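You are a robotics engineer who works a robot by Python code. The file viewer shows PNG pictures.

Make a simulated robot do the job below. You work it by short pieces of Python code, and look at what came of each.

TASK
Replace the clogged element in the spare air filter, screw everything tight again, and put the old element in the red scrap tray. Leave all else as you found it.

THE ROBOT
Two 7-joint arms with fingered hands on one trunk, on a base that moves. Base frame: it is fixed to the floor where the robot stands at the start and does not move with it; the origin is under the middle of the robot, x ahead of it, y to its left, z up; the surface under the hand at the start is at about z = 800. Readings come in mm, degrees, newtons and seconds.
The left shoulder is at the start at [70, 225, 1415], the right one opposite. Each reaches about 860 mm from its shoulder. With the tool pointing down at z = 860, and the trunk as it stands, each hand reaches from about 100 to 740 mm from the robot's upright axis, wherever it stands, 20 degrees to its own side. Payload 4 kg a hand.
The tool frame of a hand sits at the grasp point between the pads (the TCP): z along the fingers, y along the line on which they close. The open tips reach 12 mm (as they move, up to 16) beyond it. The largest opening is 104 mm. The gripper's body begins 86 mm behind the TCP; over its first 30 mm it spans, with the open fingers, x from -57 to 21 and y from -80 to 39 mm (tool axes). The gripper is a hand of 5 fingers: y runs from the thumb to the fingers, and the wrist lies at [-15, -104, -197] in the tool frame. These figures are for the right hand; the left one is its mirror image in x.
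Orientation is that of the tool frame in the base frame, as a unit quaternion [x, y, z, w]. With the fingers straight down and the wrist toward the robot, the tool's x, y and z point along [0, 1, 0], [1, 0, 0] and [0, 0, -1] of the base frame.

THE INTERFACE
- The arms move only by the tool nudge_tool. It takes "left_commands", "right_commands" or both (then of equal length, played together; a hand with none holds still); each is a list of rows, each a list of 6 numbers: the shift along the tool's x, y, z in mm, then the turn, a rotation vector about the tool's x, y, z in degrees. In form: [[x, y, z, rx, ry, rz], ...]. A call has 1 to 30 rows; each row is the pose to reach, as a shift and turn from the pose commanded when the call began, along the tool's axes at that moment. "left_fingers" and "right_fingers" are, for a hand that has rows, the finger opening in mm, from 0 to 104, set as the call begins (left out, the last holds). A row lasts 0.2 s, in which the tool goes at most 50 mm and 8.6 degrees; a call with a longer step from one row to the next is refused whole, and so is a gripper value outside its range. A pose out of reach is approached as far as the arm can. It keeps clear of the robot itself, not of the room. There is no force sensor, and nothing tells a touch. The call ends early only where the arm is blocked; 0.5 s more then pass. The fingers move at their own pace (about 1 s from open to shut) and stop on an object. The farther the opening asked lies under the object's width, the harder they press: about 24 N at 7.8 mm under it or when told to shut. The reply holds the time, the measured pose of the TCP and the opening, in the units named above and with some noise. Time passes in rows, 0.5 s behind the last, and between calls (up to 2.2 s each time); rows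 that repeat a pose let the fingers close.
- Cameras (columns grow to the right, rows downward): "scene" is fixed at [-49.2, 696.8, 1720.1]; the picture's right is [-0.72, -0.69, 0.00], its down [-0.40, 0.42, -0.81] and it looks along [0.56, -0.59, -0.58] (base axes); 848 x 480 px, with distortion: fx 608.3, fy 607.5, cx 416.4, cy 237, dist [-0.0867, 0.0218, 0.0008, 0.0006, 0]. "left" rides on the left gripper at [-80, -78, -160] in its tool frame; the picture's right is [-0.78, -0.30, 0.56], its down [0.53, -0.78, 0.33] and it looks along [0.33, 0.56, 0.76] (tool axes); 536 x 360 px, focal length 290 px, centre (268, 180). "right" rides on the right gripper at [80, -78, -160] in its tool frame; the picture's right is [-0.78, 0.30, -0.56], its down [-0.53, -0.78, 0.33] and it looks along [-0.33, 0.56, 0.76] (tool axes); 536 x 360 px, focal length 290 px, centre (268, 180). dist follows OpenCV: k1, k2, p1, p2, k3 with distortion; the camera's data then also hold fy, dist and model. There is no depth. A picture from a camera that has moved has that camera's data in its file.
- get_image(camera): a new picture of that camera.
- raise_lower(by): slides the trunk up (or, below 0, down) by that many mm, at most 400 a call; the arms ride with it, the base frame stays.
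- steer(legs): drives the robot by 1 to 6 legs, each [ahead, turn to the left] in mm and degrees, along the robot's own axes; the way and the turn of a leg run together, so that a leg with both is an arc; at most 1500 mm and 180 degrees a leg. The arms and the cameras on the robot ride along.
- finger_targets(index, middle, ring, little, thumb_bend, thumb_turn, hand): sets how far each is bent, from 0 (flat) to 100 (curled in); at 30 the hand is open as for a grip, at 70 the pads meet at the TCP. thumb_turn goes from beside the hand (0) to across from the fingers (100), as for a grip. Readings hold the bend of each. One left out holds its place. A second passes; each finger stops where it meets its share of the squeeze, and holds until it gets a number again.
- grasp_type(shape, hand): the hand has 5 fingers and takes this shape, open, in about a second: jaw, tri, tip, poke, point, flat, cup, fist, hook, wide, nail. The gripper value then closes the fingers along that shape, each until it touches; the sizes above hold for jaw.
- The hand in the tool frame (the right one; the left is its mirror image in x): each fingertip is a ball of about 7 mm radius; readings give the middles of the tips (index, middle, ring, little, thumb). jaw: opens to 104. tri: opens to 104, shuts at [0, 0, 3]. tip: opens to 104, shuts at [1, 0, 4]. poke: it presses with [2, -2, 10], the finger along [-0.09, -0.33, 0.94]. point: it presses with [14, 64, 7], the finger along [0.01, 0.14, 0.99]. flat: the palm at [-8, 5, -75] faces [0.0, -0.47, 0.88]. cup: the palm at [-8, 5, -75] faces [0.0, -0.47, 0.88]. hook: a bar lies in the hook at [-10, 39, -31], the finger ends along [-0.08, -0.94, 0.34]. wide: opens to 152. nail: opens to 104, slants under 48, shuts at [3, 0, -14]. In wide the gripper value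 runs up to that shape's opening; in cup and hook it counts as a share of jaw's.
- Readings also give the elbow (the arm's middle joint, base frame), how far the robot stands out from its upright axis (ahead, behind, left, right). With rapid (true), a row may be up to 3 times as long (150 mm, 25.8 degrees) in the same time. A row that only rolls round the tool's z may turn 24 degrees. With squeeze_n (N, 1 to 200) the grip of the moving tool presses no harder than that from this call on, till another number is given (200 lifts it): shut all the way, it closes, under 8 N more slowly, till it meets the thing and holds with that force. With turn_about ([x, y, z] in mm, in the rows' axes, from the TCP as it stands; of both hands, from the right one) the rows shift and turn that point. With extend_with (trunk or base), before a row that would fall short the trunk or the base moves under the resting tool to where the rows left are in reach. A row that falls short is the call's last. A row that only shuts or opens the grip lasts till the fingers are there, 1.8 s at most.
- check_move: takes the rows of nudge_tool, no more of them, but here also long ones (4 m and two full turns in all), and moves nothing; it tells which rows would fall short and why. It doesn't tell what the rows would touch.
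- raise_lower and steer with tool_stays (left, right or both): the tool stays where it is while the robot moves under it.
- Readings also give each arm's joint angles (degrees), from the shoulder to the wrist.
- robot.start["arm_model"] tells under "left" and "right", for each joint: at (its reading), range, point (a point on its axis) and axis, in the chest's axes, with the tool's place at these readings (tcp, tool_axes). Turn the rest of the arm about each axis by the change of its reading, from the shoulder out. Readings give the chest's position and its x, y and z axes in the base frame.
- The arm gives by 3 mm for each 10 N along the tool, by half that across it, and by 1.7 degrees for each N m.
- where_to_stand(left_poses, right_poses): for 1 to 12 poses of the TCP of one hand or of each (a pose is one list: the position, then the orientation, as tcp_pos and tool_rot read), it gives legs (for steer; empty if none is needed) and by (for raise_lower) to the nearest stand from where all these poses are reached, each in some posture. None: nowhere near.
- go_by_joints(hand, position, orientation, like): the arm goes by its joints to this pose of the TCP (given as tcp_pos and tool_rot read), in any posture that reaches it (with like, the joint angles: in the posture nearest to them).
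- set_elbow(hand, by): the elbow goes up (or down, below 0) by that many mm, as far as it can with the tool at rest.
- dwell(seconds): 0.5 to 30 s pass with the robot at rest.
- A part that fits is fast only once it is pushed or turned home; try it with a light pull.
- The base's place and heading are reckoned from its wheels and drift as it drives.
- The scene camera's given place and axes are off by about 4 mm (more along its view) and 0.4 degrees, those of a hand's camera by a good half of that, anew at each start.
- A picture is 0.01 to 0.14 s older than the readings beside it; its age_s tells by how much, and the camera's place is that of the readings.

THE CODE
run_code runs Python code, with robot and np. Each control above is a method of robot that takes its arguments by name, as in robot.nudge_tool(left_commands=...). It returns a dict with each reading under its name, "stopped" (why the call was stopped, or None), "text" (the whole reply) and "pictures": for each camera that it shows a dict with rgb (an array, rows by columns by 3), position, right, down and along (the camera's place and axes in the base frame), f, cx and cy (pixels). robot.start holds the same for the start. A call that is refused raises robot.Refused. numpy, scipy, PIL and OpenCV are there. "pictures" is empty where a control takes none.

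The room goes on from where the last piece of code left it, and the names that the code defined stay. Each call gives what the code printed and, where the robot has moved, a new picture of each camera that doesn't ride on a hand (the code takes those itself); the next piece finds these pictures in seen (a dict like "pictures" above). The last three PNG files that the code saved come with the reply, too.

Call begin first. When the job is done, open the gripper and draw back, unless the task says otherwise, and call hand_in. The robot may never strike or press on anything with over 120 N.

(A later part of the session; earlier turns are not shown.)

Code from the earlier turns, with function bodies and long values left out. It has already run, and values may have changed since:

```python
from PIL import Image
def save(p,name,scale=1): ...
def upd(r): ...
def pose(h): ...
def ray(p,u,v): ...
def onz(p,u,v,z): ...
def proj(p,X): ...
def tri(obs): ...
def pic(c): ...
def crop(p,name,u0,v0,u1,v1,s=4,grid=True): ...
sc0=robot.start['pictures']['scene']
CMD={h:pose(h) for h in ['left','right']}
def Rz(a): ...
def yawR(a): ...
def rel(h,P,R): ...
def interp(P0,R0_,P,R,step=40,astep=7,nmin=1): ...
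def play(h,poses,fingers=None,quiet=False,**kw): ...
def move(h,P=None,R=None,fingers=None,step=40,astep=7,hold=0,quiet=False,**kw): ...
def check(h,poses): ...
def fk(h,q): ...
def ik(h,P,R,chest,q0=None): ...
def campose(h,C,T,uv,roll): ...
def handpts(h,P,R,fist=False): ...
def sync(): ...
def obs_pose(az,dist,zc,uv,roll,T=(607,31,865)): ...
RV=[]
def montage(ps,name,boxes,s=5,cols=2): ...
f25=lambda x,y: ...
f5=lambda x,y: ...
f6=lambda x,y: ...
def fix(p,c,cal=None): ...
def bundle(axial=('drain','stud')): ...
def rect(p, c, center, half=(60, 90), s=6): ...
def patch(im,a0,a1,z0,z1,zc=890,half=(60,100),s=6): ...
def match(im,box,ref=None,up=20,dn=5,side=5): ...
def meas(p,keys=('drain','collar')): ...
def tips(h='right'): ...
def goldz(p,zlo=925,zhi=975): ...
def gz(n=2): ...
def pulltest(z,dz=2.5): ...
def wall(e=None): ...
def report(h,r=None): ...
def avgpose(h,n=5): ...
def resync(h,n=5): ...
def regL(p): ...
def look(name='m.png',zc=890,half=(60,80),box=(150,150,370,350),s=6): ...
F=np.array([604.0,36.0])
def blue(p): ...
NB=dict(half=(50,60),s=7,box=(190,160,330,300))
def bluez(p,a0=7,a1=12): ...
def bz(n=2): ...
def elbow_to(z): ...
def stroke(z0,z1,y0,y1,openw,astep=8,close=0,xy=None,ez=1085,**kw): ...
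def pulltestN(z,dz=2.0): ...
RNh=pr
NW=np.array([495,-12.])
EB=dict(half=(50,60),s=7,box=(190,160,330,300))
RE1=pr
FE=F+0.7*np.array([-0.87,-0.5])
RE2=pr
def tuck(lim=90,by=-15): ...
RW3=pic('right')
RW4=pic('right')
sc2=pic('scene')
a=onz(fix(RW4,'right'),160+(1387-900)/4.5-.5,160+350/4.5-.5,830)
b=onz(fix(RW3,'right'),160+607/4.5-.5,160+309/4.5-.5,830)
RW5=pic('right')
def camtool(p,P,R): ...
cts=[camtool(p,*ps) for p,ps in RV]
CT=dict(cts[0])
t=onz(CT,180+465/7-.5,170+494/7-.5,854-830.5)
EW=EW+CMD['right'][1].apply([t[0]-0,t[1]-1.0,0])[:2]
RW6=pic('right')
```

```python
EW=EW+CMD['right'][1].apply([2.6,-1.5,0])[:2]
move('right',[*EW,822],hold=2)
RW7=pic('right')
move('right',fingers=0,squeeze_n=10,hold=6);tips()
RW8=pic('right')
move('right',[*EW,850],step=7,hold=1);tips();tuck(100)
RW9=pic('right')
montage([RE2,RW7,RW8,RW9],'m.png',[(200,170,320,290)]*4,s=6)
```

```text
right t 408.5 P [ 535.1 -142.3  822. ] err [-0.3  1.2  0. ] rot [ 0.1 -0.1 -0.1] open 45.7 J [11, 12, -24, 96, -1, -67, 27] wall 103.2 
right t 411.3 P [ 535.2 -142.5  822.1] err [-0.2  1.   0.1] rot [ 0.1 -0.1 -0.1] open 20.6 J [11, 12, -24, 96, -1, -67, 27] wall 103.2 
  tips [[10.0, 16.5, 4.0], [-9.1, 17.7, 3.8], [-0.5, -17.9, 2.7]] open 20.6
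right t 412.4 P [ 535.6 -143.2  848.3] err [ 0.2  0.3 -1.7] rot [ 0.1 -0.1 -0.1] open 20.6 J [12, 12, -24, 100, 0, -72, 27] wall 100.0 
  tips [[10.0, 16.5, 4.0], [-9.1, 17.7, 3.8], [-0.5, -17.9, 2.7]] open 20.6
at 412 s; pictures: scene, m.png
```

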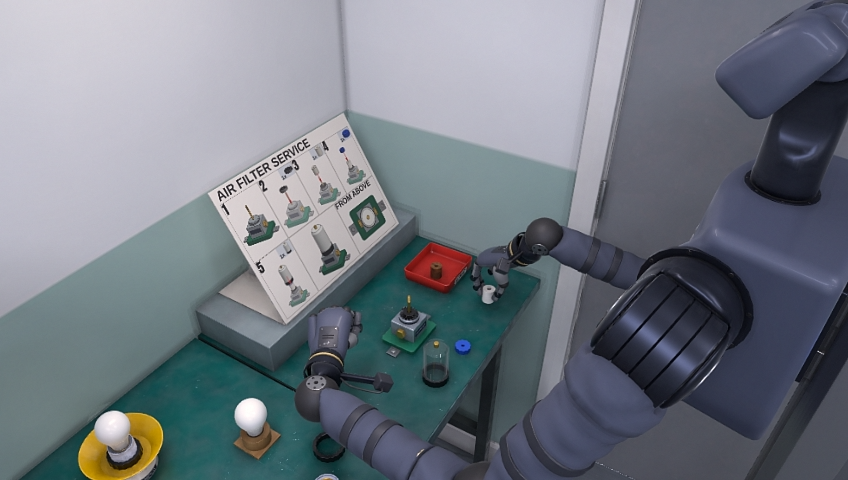

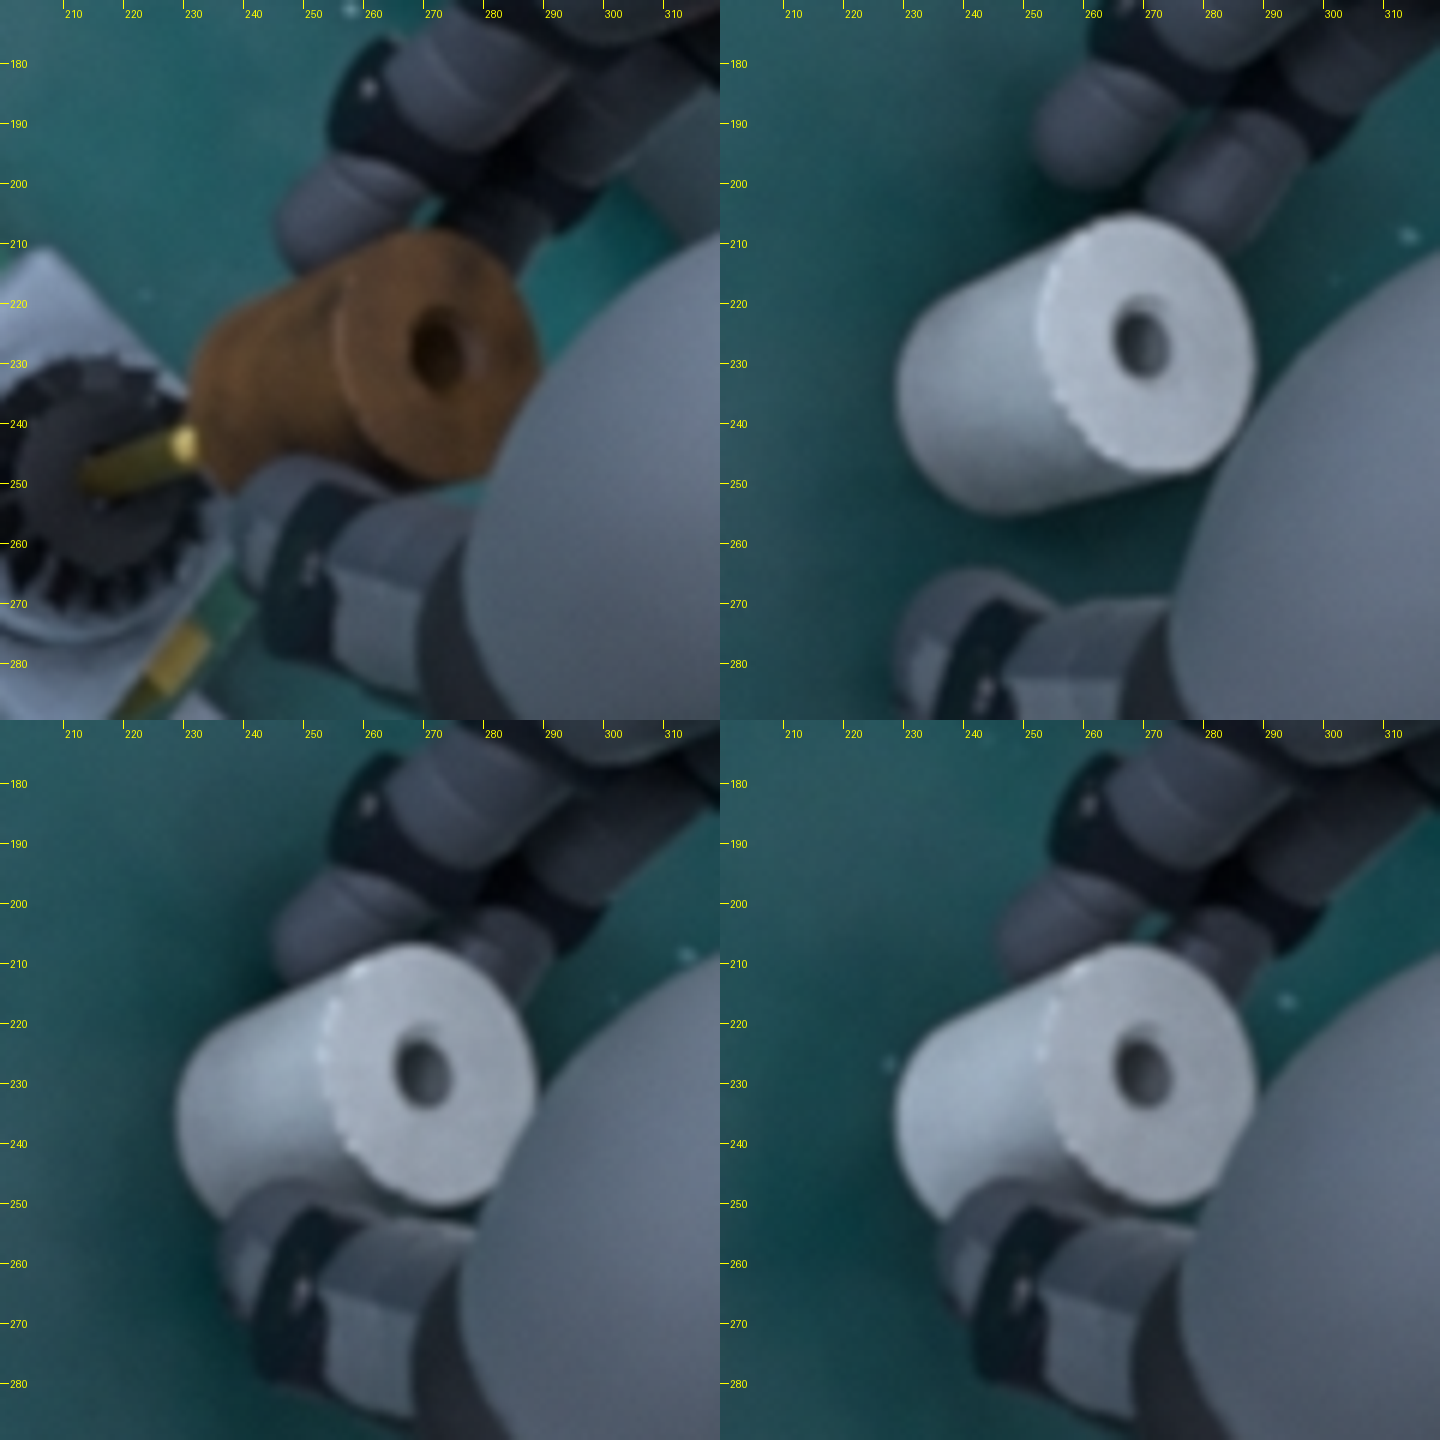

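```python
move('right',[545,-120,900],step=20);tuck(100)
move('right',[560,-70,948],step=20);tuck(100)
move('right',[590,0,948],yawR(15),step=20)
move('right',[*FE,948],yawR(30),step=20,hold=1)
move('right',[*FE,940],step=4,hold=2);tips()
pl,pr=look('a.png',zc=900,**EB)
```

```text
right t 413.6 P [ 544.9 -118.6  899. ] err [-0.1  1.4 -1. ] rot [ 0.1 -0.1 -0.1] open 20.6 J [18, 12, -28, 103, 1, -81, 30] wall 93.7 
  tuck [171.5, -243.8, 981.9] 139.2 
right t 415.7 P [560.1 -69.3 948.1] err [0.1 0.7 0.1] rot [ 0.  -0.2 -0.2] open 21.9 J [28, 9, -34, 102, 2, -89, 35] wall 107.9 
right t 417.3 P [589.6   1.  948.7] err [-0.4  1.   0.7] rot [ 0.2 -0.3 -0. ] open 21.9 J [38, 7, -44, 89, 13, -80, 31] wall 107.3 
right t 418.5 P [603.5  36.6 947.8] err [ 0.1  1.  -0.2] rot [ 0.  0. -0.] open 21.9 J [43, 5, -46, 81, 24, -73, 16] wall 116.7 
right t 419.4 P [602.2  36.4 940.3] err [-1.2  0.8  0.3] rot [ 0.  0. -0.] open 22.0 J [42, 5, -46, 80, 23, -72, 16] wall 116.5 
  tips [[8.0, 17.1, 4.4], [-8.8, 17.8, 2.8], [-0.7, -17.3, 2.3]] open 22.0
at 419 s; pictures: scene, a.png
```

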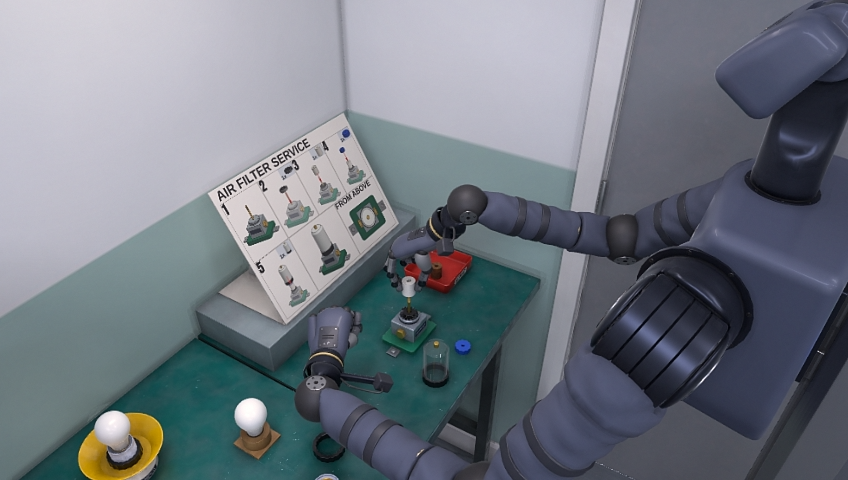

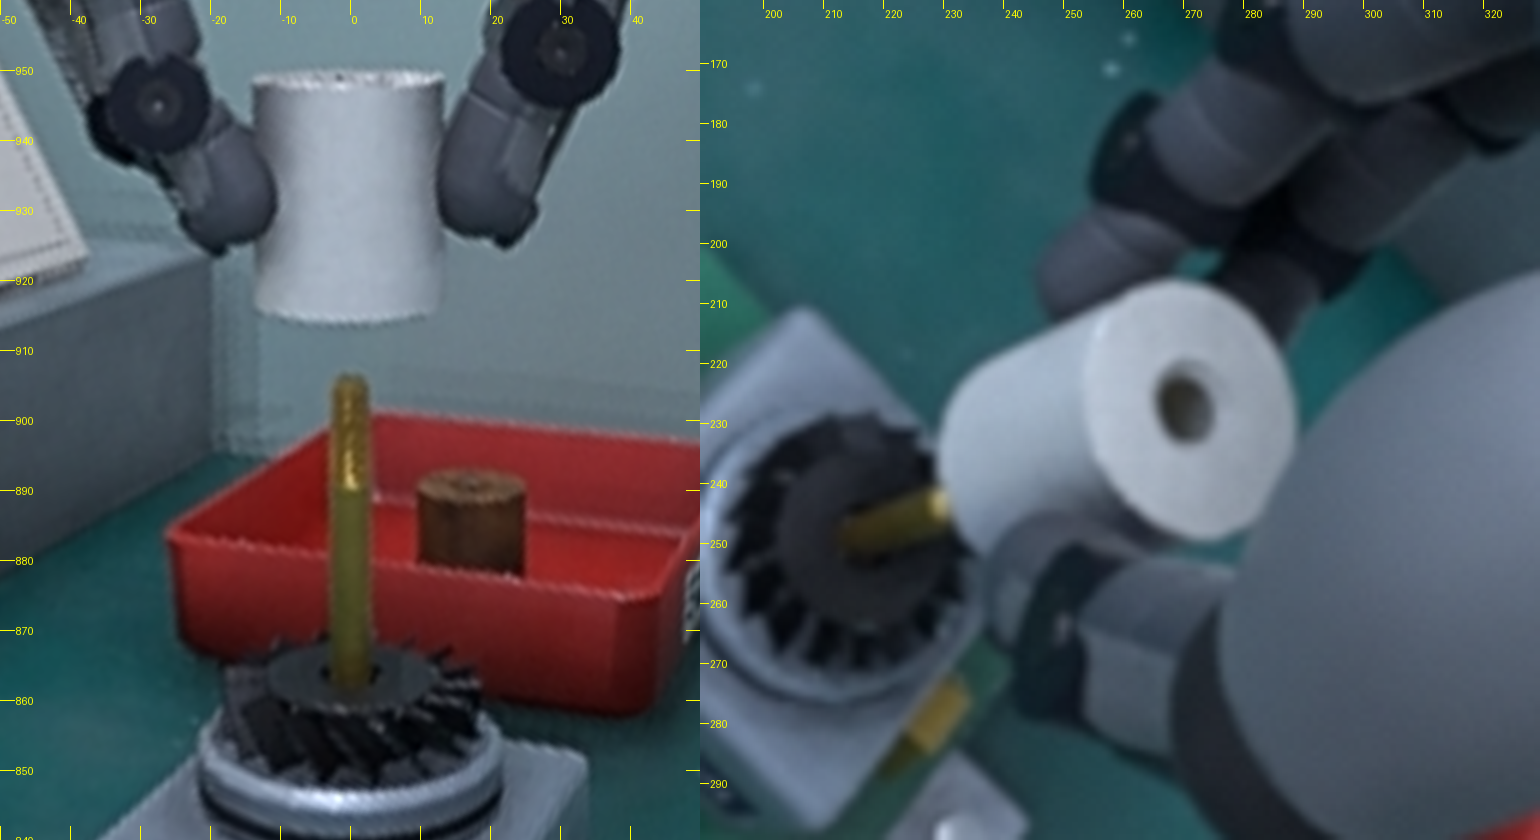

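```python
FE2=FE+yawR(30).apply([-0.6,-0.1,0])[:2]
move('right',[*FE2,932],step=2,hold=2)
move('right',[*FE2,927],step=1,hold=2)
move('right',[*FE2,923],step=1,hold=2);tips()
pl,pr=look('a.png',zc=900,**EB)
```

```text
right t 420.9 P [603.5  35.5 932.6] err [-0.1  0.4  0.6] rot [ 0.  0. -0.] open 20.0 J [42, 5, -46, 79, 23, -70, 16] wall 115.7 
right t 422.5 P [603.3  36.  926.6] err [-0.3  0.9 -0.4] rot [ 0.  0. -0.] open 20.0 J [42, 5, -46, 79, 23, -70, 16] wall 119.8 
right t 423.8 P [602.8  35.5 921.9] err [-0.8  0.4 -1.1] rot [ 0.  0. -0.] open 20.4 J [41, 5, -46, 79, 23, -69, 16] wall 118.2 
  tips [[7.5, 17.3, 4.0], [-8.6, 18.6, 4.4], [-0.2, -18.7, 2.4]] open 20.4
at 424 s; pictures: scene, a.png
```

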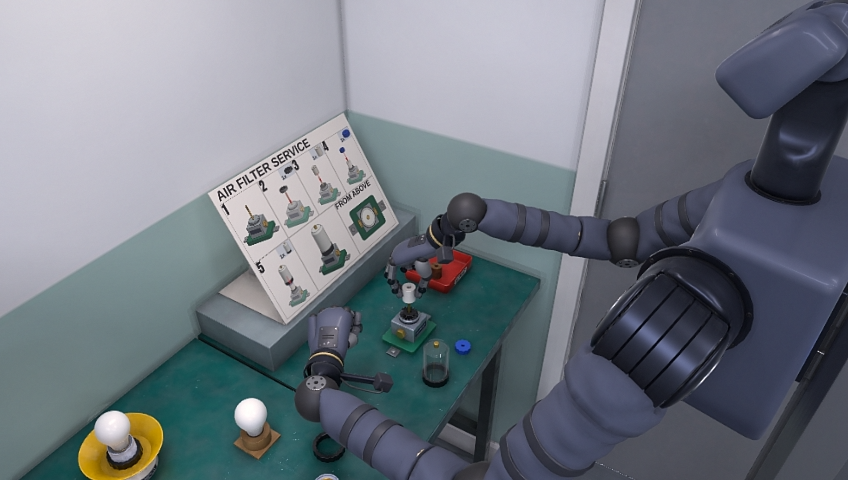

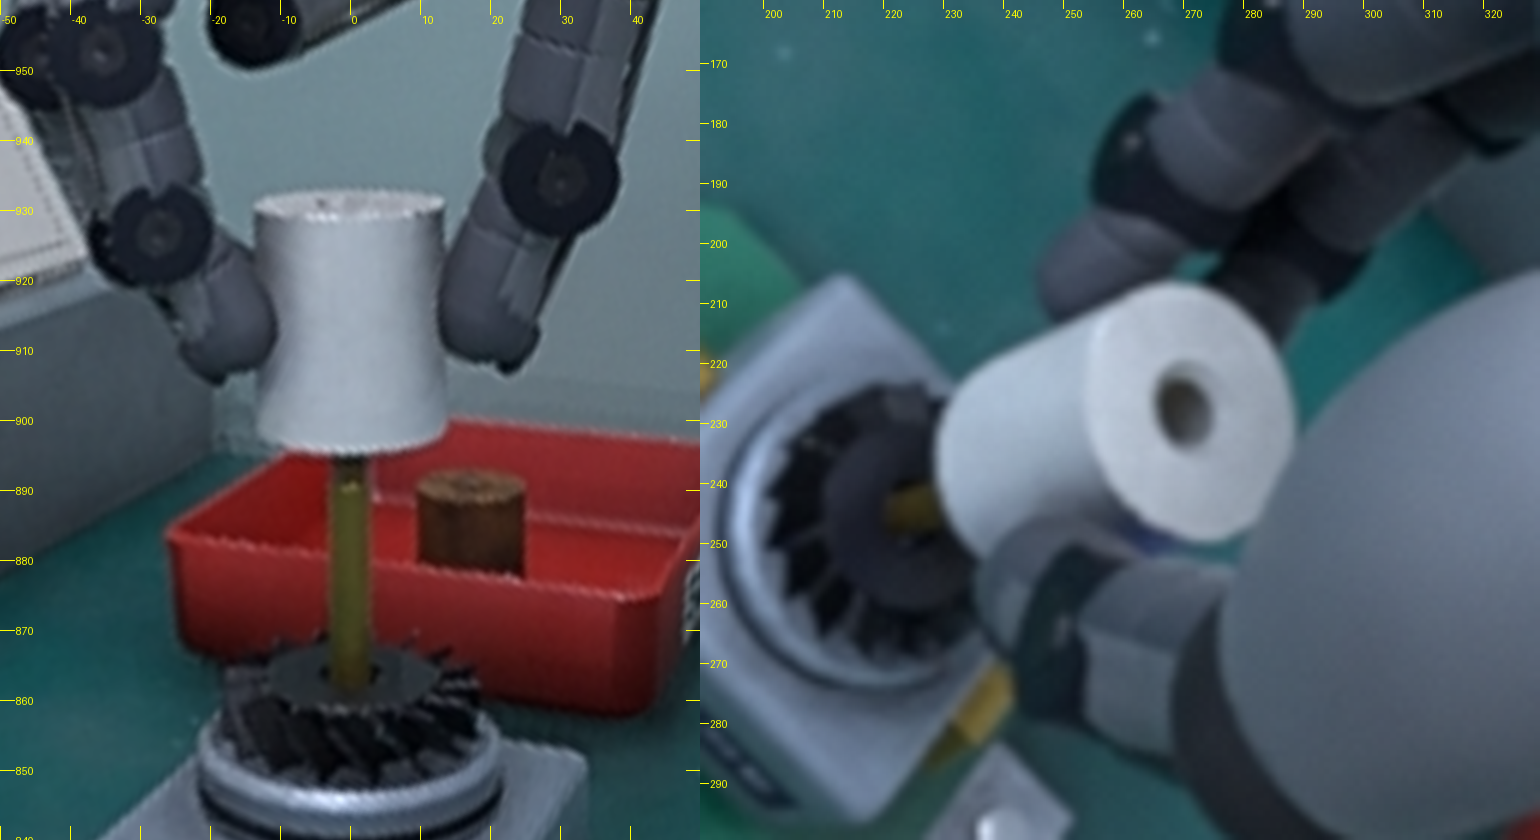

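```python
move('right',[*FE2,905],step=3,hold=1)
move('right',[*FE2,892],step=2,hold=2)
move('right',[*FE2,888],step=1,hold=2)
move('right',[*FE2,886],step=1,hold=2);tips()
pl,pr=look('a.png',**EB)
```

```text
right t 425.6 P [602.6  35.4 904.8] err [-1.   0.3 -0.2] rot [ 0.  0. -0.] open 20.4 J [40, 5, -46, 77, 22, -67, 16] wall 118.4 
right t 427.4 P [603.4  35.6 891.8] err [-0.2  0.5 -0.2] rot [ 0.  0. -0.] open 20.1 J [40, 4, -47, 75, 22, -65, 15] wall 123.4 
right t 428.7 P [602.8  35.6 887.4] err [-0.8  0.5 -0.6] rot [ 0.  0. -0.] open 20.8 J [39, 4, -47, 75, 22, -64, 15] wall 120.9 
right t 430.0 P [603.6  36.  886.6] err [-0.   0.9  0.6] rot [ 0.1 -0.1 -0. ] open 21.1 J [39, 4, -47, 74, 22, -64, 15] wall 120.9 
  tips [[8.3, 16.1, 3.6], [-9.6, 17.3, 2.3], [0.8, -18.1, 2.0]] open 21.1
at 430 s; pictures: scene, a.png
```

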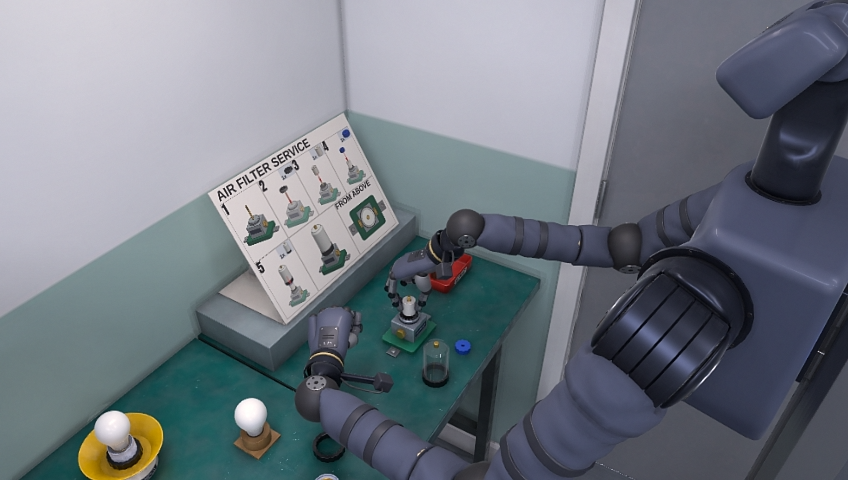

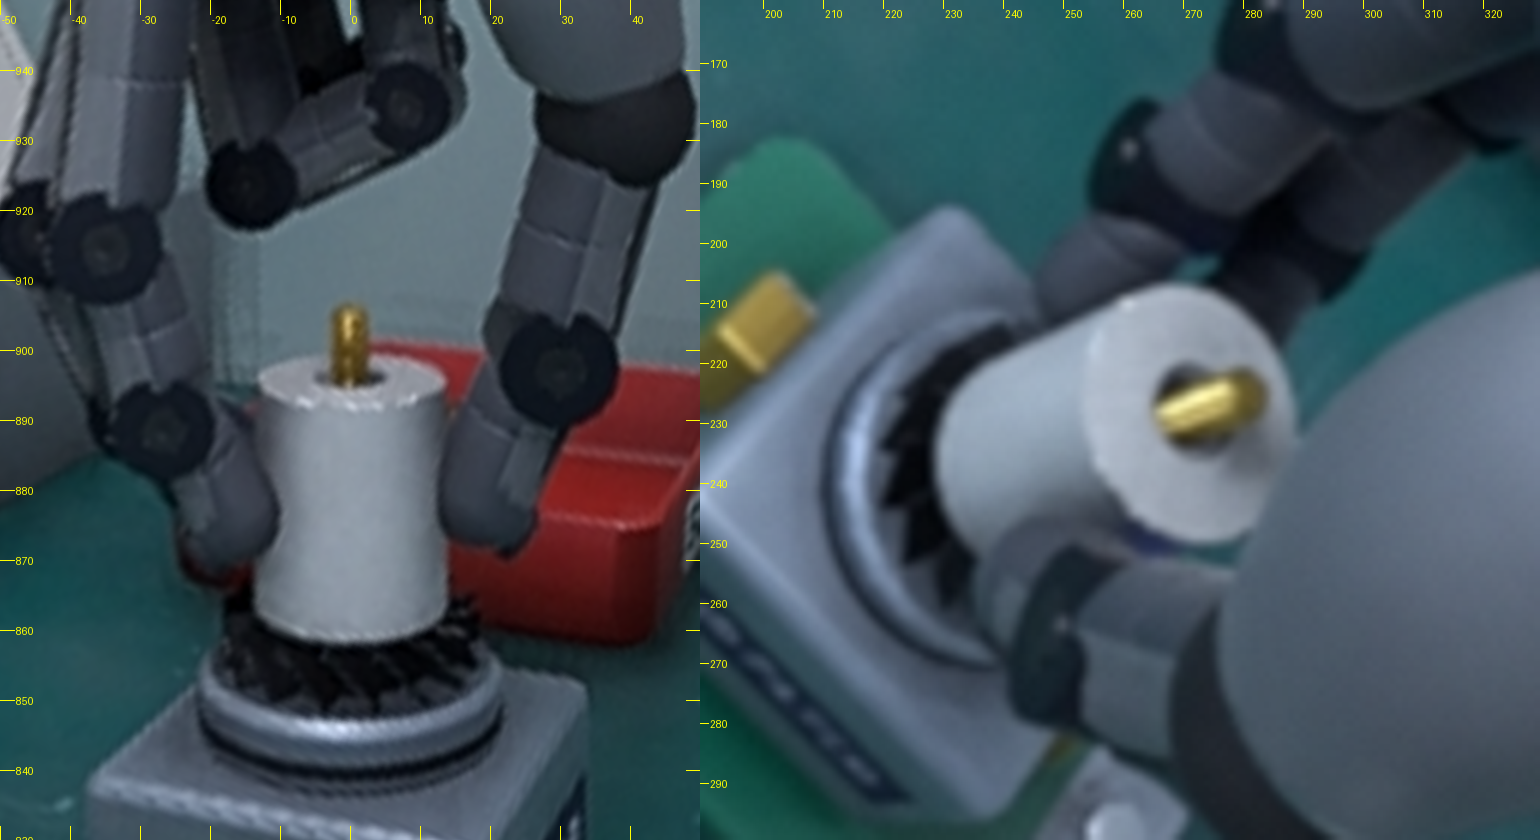

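```python
move('right',[*FE2,887],quiet=True)
move('right',fingers=48,hold=4,quiet=True)
move('right',[*FE2,940],step=10,hold=1)
pl,pr=look('a.png',zc=890,**EB);LE3=pl
move('right',[550,12,940],yawR(25),step=25);tuck(110)
move('right',[*NW,925],yawR(20),step=25);tuck(100)
move('right',[*NW,870],step=25);tuck(100)
move('right',[*NW,835],step=15,hold=2)
RN2=pic('right')
crop(RN2,'c.png',180,170,320,300,7)
```

```text
right t 434.2 P [602.7  35.8 939. ] err [-0.9  0.7 -1. ] rot [ 0.1 -0.1 -0. ] open 47.5 J [43, 5, -46, 80, 24, -71, 17] wall 112.0 
right t 435.2 P [548.7  11.3 939.9] err [-1.3 -0.7 -0.1] rot [ 0.3 -0.3 -0.1] open 47.7 J [35, 10, -46, 96, 18, -78, 25] wall 92.7 
  tuck [254.9, -253.7, 1024.3] 111.7 
right t 436.9 P [494.4 -11.8 924.1] err [-0.6  0.2 -0.9] rot [ 0.3 -0.1  0. ] open 47.7 J [26, 14, -46, 108, 11, -82, 31] wall 83.2 
  tuck [206.6, -269.6, 997.0] 106.5 
right t 438.7 P [493.3 -11.7 867.7] err [-1.7  0.3 -2.3] rot [ 0.2 -0.1  0.2] open 47.7 J [20, 13, -45, 102, 7, -74, 29] wall 93.0 
  tuck [179.6, -267.3, 984.9] 114.6 
right t 440.4 P [494.1 -12.2 833.1] err [-0.9 -0.2 -1.9] rot [ 0.2 -0.1  0.2] open 47.7 J [18, 12, -45, 97, 5, -68, 29] wall 99.5
at 440 s; pictures: scene, a.png, c.png
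```

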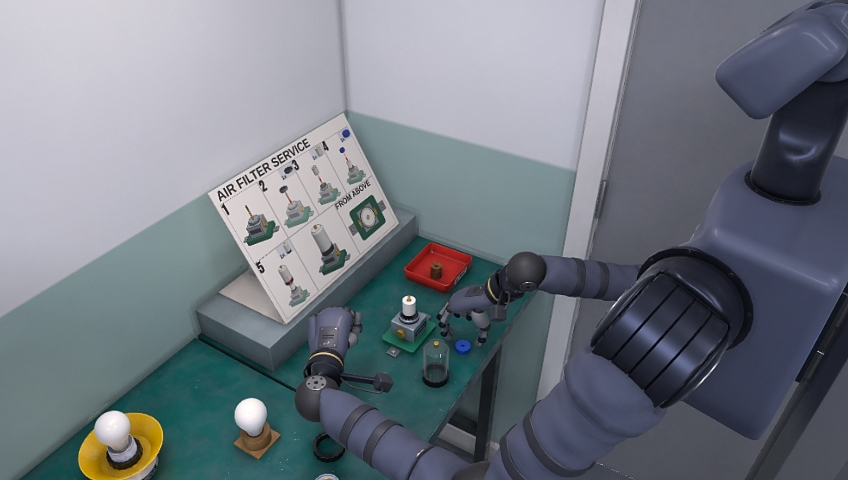

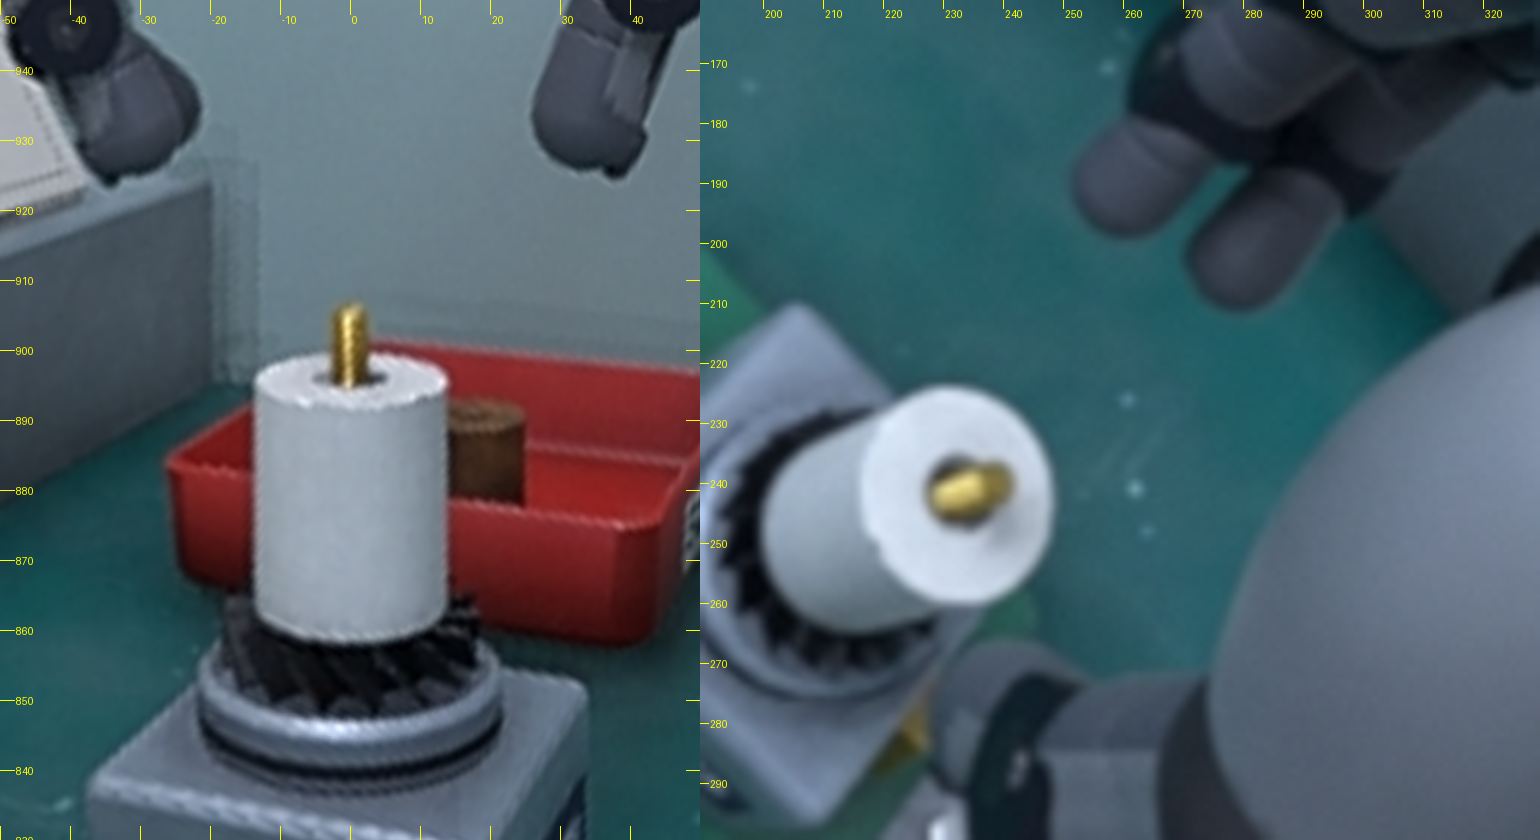

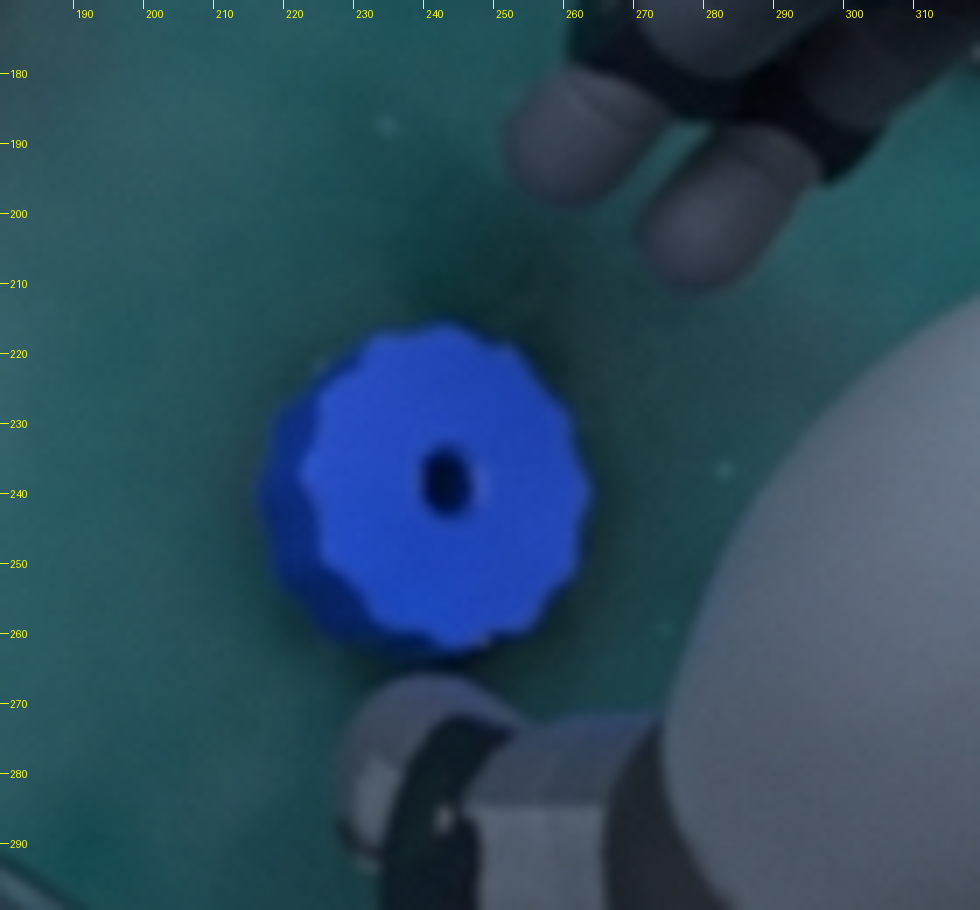

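```python
t=onz(CT,243.6,238.5,834-812);print(t)
NW2=NW+CMD['right'][1].apply([t[0]+0.2,t[1]-1.0,0])[:2];print(NW2)
move('right',[*NW2,818],step=6,quiet=True)
move('right',[*NW2,812.7],step=2,hold=2)
RN3=pic('right')
move('right',fingers=0,squeeze_n=14,hold=6);tips()
RN4=pic('right')
move('right',[*NW2,830],step=4,hold=2);tips()
RN5=pic('right')
montage([RNh,RN3,RN4,RN5],'m.png',[(200,170,320,290)]*4,s=6)
```

```text
[ 0.1 -0.  22. ]
[493.9 -12. ]
right t 442.4 P [494.2 -10.7 811.8] err [ 0.3  1.3 -0.9] rot [ 0.2 -0.1  0.2] open 47.7 J [17, 12, -46, 94, 4, -64, 29] wall 100.1 
right t 444.5 P [494.3 -10.9 812.2] err [ 0.4  1.1 -0.5] rot [ 0.2 -0.1  0.2] open 23.5 J [17, 12, -46, 94, 4, -64, 29] wall 100.1 
  tips [[8.9, 18.2, 3.4], [-8.5, 18.6, 3.8], [0.2, -22.7, 3.1]] open 23.5
right t 446.1 P [492.5 -11.  828. ] err [-1.4  1.  -2. ] rot [ 0.2 -0.1  0.2] open 24.3 J [18, 12, -45, 97, 4, -67, 28] wall 102.1 
  tips [[8.7, 17.4, 3.7], [-8.8, 19.0, 3.8], [0.2, -22.7, 3.1]] open 24.3
at 446 s; pictures: scene, m.png
```

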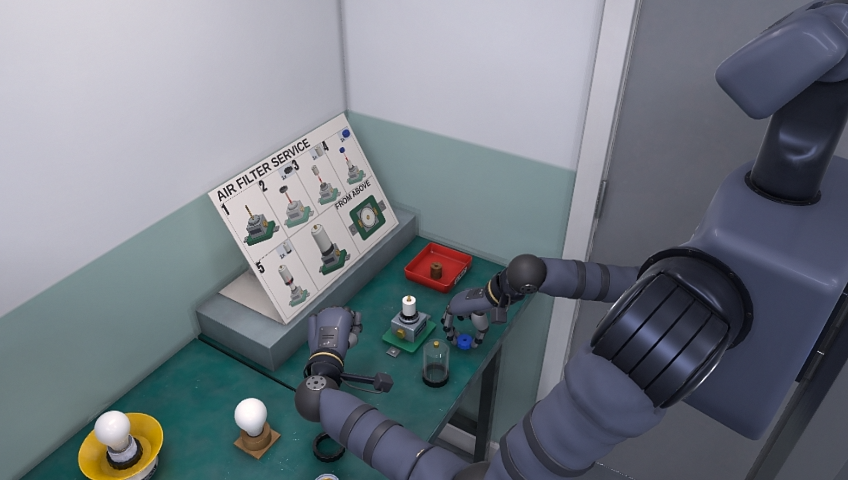

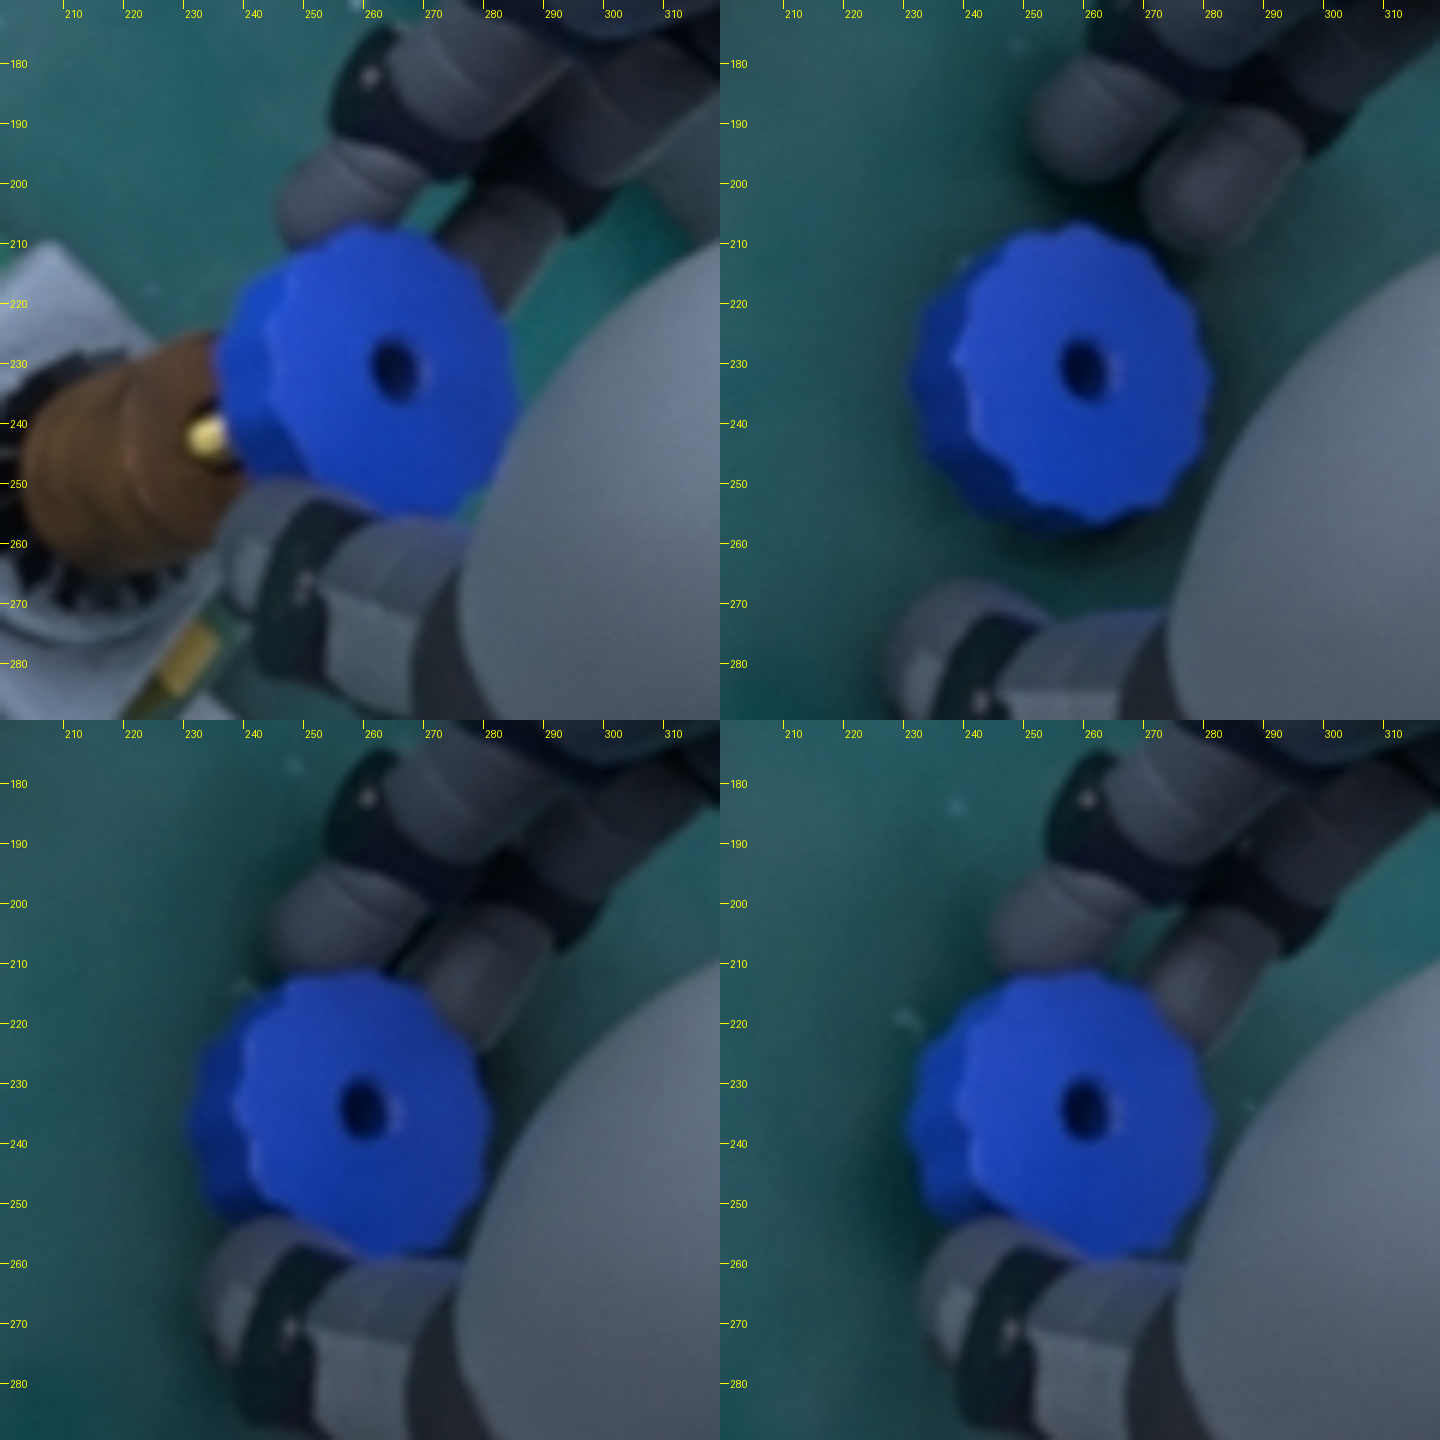

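```python
move('right',[*NW2,885],step=15);tuck(100)
move('right',[*NW2,945],step=15);tuck(100)
move('right',[560,15,945],yawR(25),step=20)
move('right',[*F,945],yawR(30),step=20)
move('right',[*F,930],step=5,hold=2);tips()
pl,pr=look('a.png',zc=900,**NB)
```

```text
right t 447.3 P [492.5 -12.3 883.5] err [-1.4 -0.3 -1.5] rot [ 0.3 -0.2  0.2] open 24.2 J [20, 12, -44, 104, 7, -76, 28] wall 98.2 
  tuck [180.6, -263.2, 986.2] 118.4 
right t 449.5 P [493.4 -12.1 944.2] err [-0.5 -0.1 -0.8] rot [ 0.3 -0.   0.2] open 24.3 J [25, 12, -43, 110, 10, -86, 28] wall 97.6 
  tuck [206.8, -255.7, 992.6] 120.0 
right t 451.7 P [559.1  15.1 943.8] err [-0.9  0.1 -1.2] rot [ 0.  -0.2 -0.3] open 23.2 J [37, 9, -46, 94, 18, -79, 25] wall 100.2 
right t 452.9 P [602.4  37.6 944.5] err [-1.6  1.6 -0.5] rot [ 0.4 -0.1  0.3] open 23.3 J [43, 5, -46, 81, 24, -72, 16] wall 116.8 
right t 454.0 P [603.9  35.4 928.8] err [-0.1 -0.6 -1.2] rot [ 0.4 -0.1  0.3] open 23.3 J [42, 5, -46, 79, 23, -70, 16] wall 118.1 
  tips [[7.7, 17.5, 5.1], [-8.5, 19.7, 4.1], [-0.1, -22.7, 3.3]] open 23.3
at 454 s; pictures: scene, a.png
```

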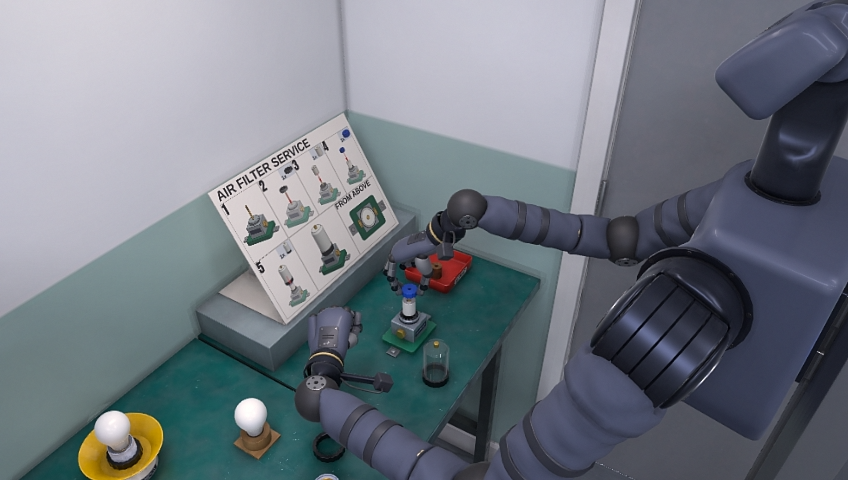

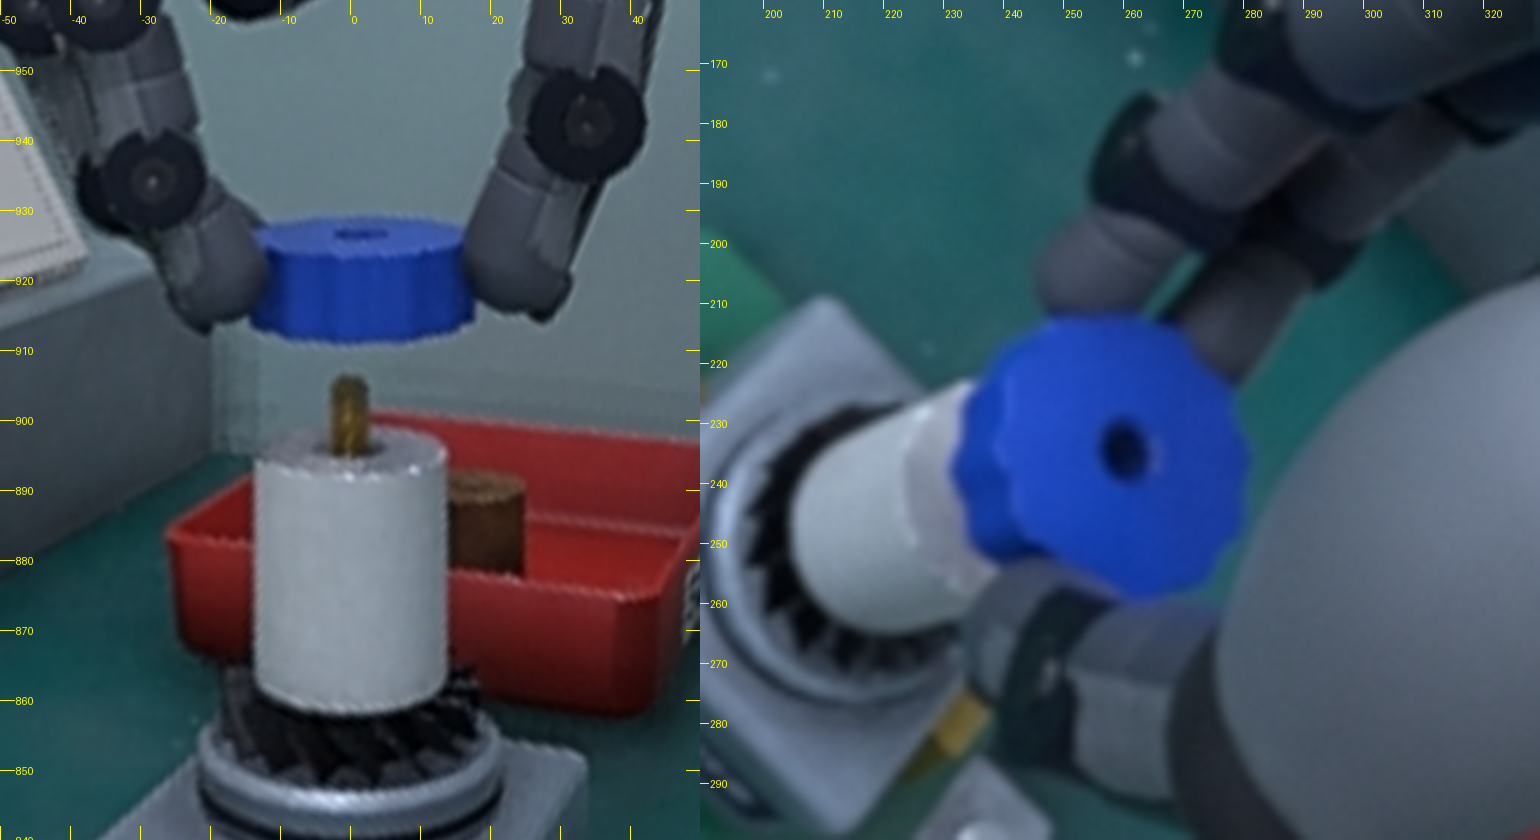

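```python
print('nut now',onz(CT,260.6,234.5,-0.7),'nut when taken off',onz(CT,265.4,231,-(936.6+3.5-934.3)))
print('stud tip when taken off',onz(CT,233.8,242.2,934.3-909.5))
FN=F+yawR(30).apply([-0.3,1.6,0])[:2];print(FN)
move('right',[*FN,925],step=2,hold=2)
pl,pr=look('a.png',zc=900,**NB);print(blue(pl))
```

```text
nut now [-0.4 -1.3 -0.7] nut when taken off [-0.3  0.1 -5.8]
stud tip when taken off [ 5.  -4.9 24.8]
[605.5  36.5]
right t 455.1 P [605.3  38.5 925.2] err [-0.2  2.   0.2] rot [ 0.4 -0.1  0.3] open 23.3 J [42, 5, -46, 78, 23, -69, 16] wall 118.6 
{'top': 924.8, 'bot': 905.5, 'l': -13.3, 'r': 15.2}
at 455 s; pictures: scene, a.png
```

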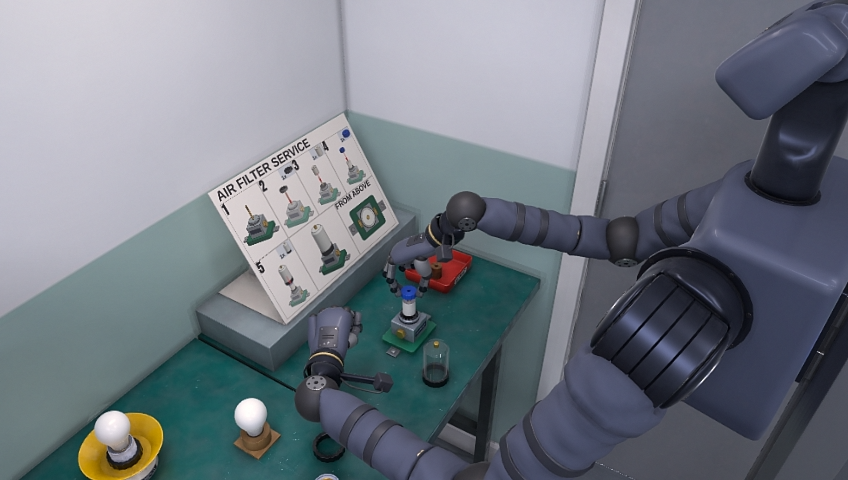

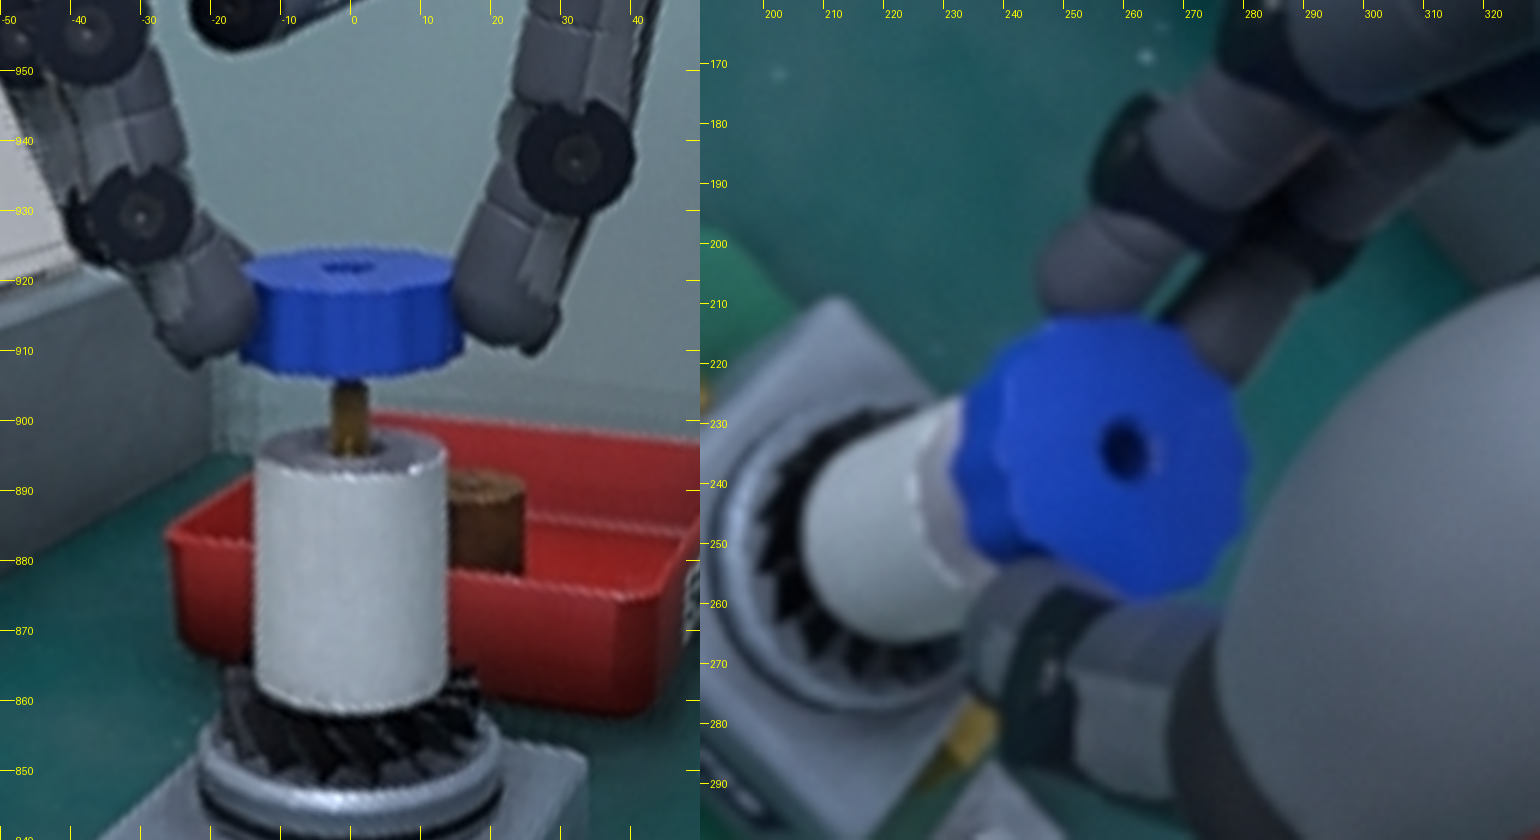

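```python
def overlay(p,circles,name,box=(190,190,300,290),s=10,cam=None):
    from PIL import ImageDraw
    cam=CT if cam is None else cam
    crop(p,name,*box,s=s);im=Image.open(name).copy();D=ImageDraw.Draw(im)
    for (x,y,z,r) in circles:
        th=np.radians(np.arange(0,360,6))
        uv=proj(cam,np.c_[x+r*np.cos(th),y+r*np.sin(th),np.full(len(th),z)])
        for u,v in uv:
            X=(u-box[0]+.5)*s;Y=(v-box[1]+.5)*s;D.ellipse([X-1.5,Y-1.5,X+1.5,Y+1.5],fill=(255,0,0))
    im.save(name)
overlay(pr,[(-0.4,-1.3,-0.7,16.3),(-0.4,-1.3,-0.7,3.7),(-0.4,-1.3,11.8,16.3),(-0.4,-1.3,25.1,13.5),(-0.4,-1.3,58,13.5),(-0.4,-1.3,70,21.5)],'c.png')
```

```text
at 455 s; pictures: c.png
```

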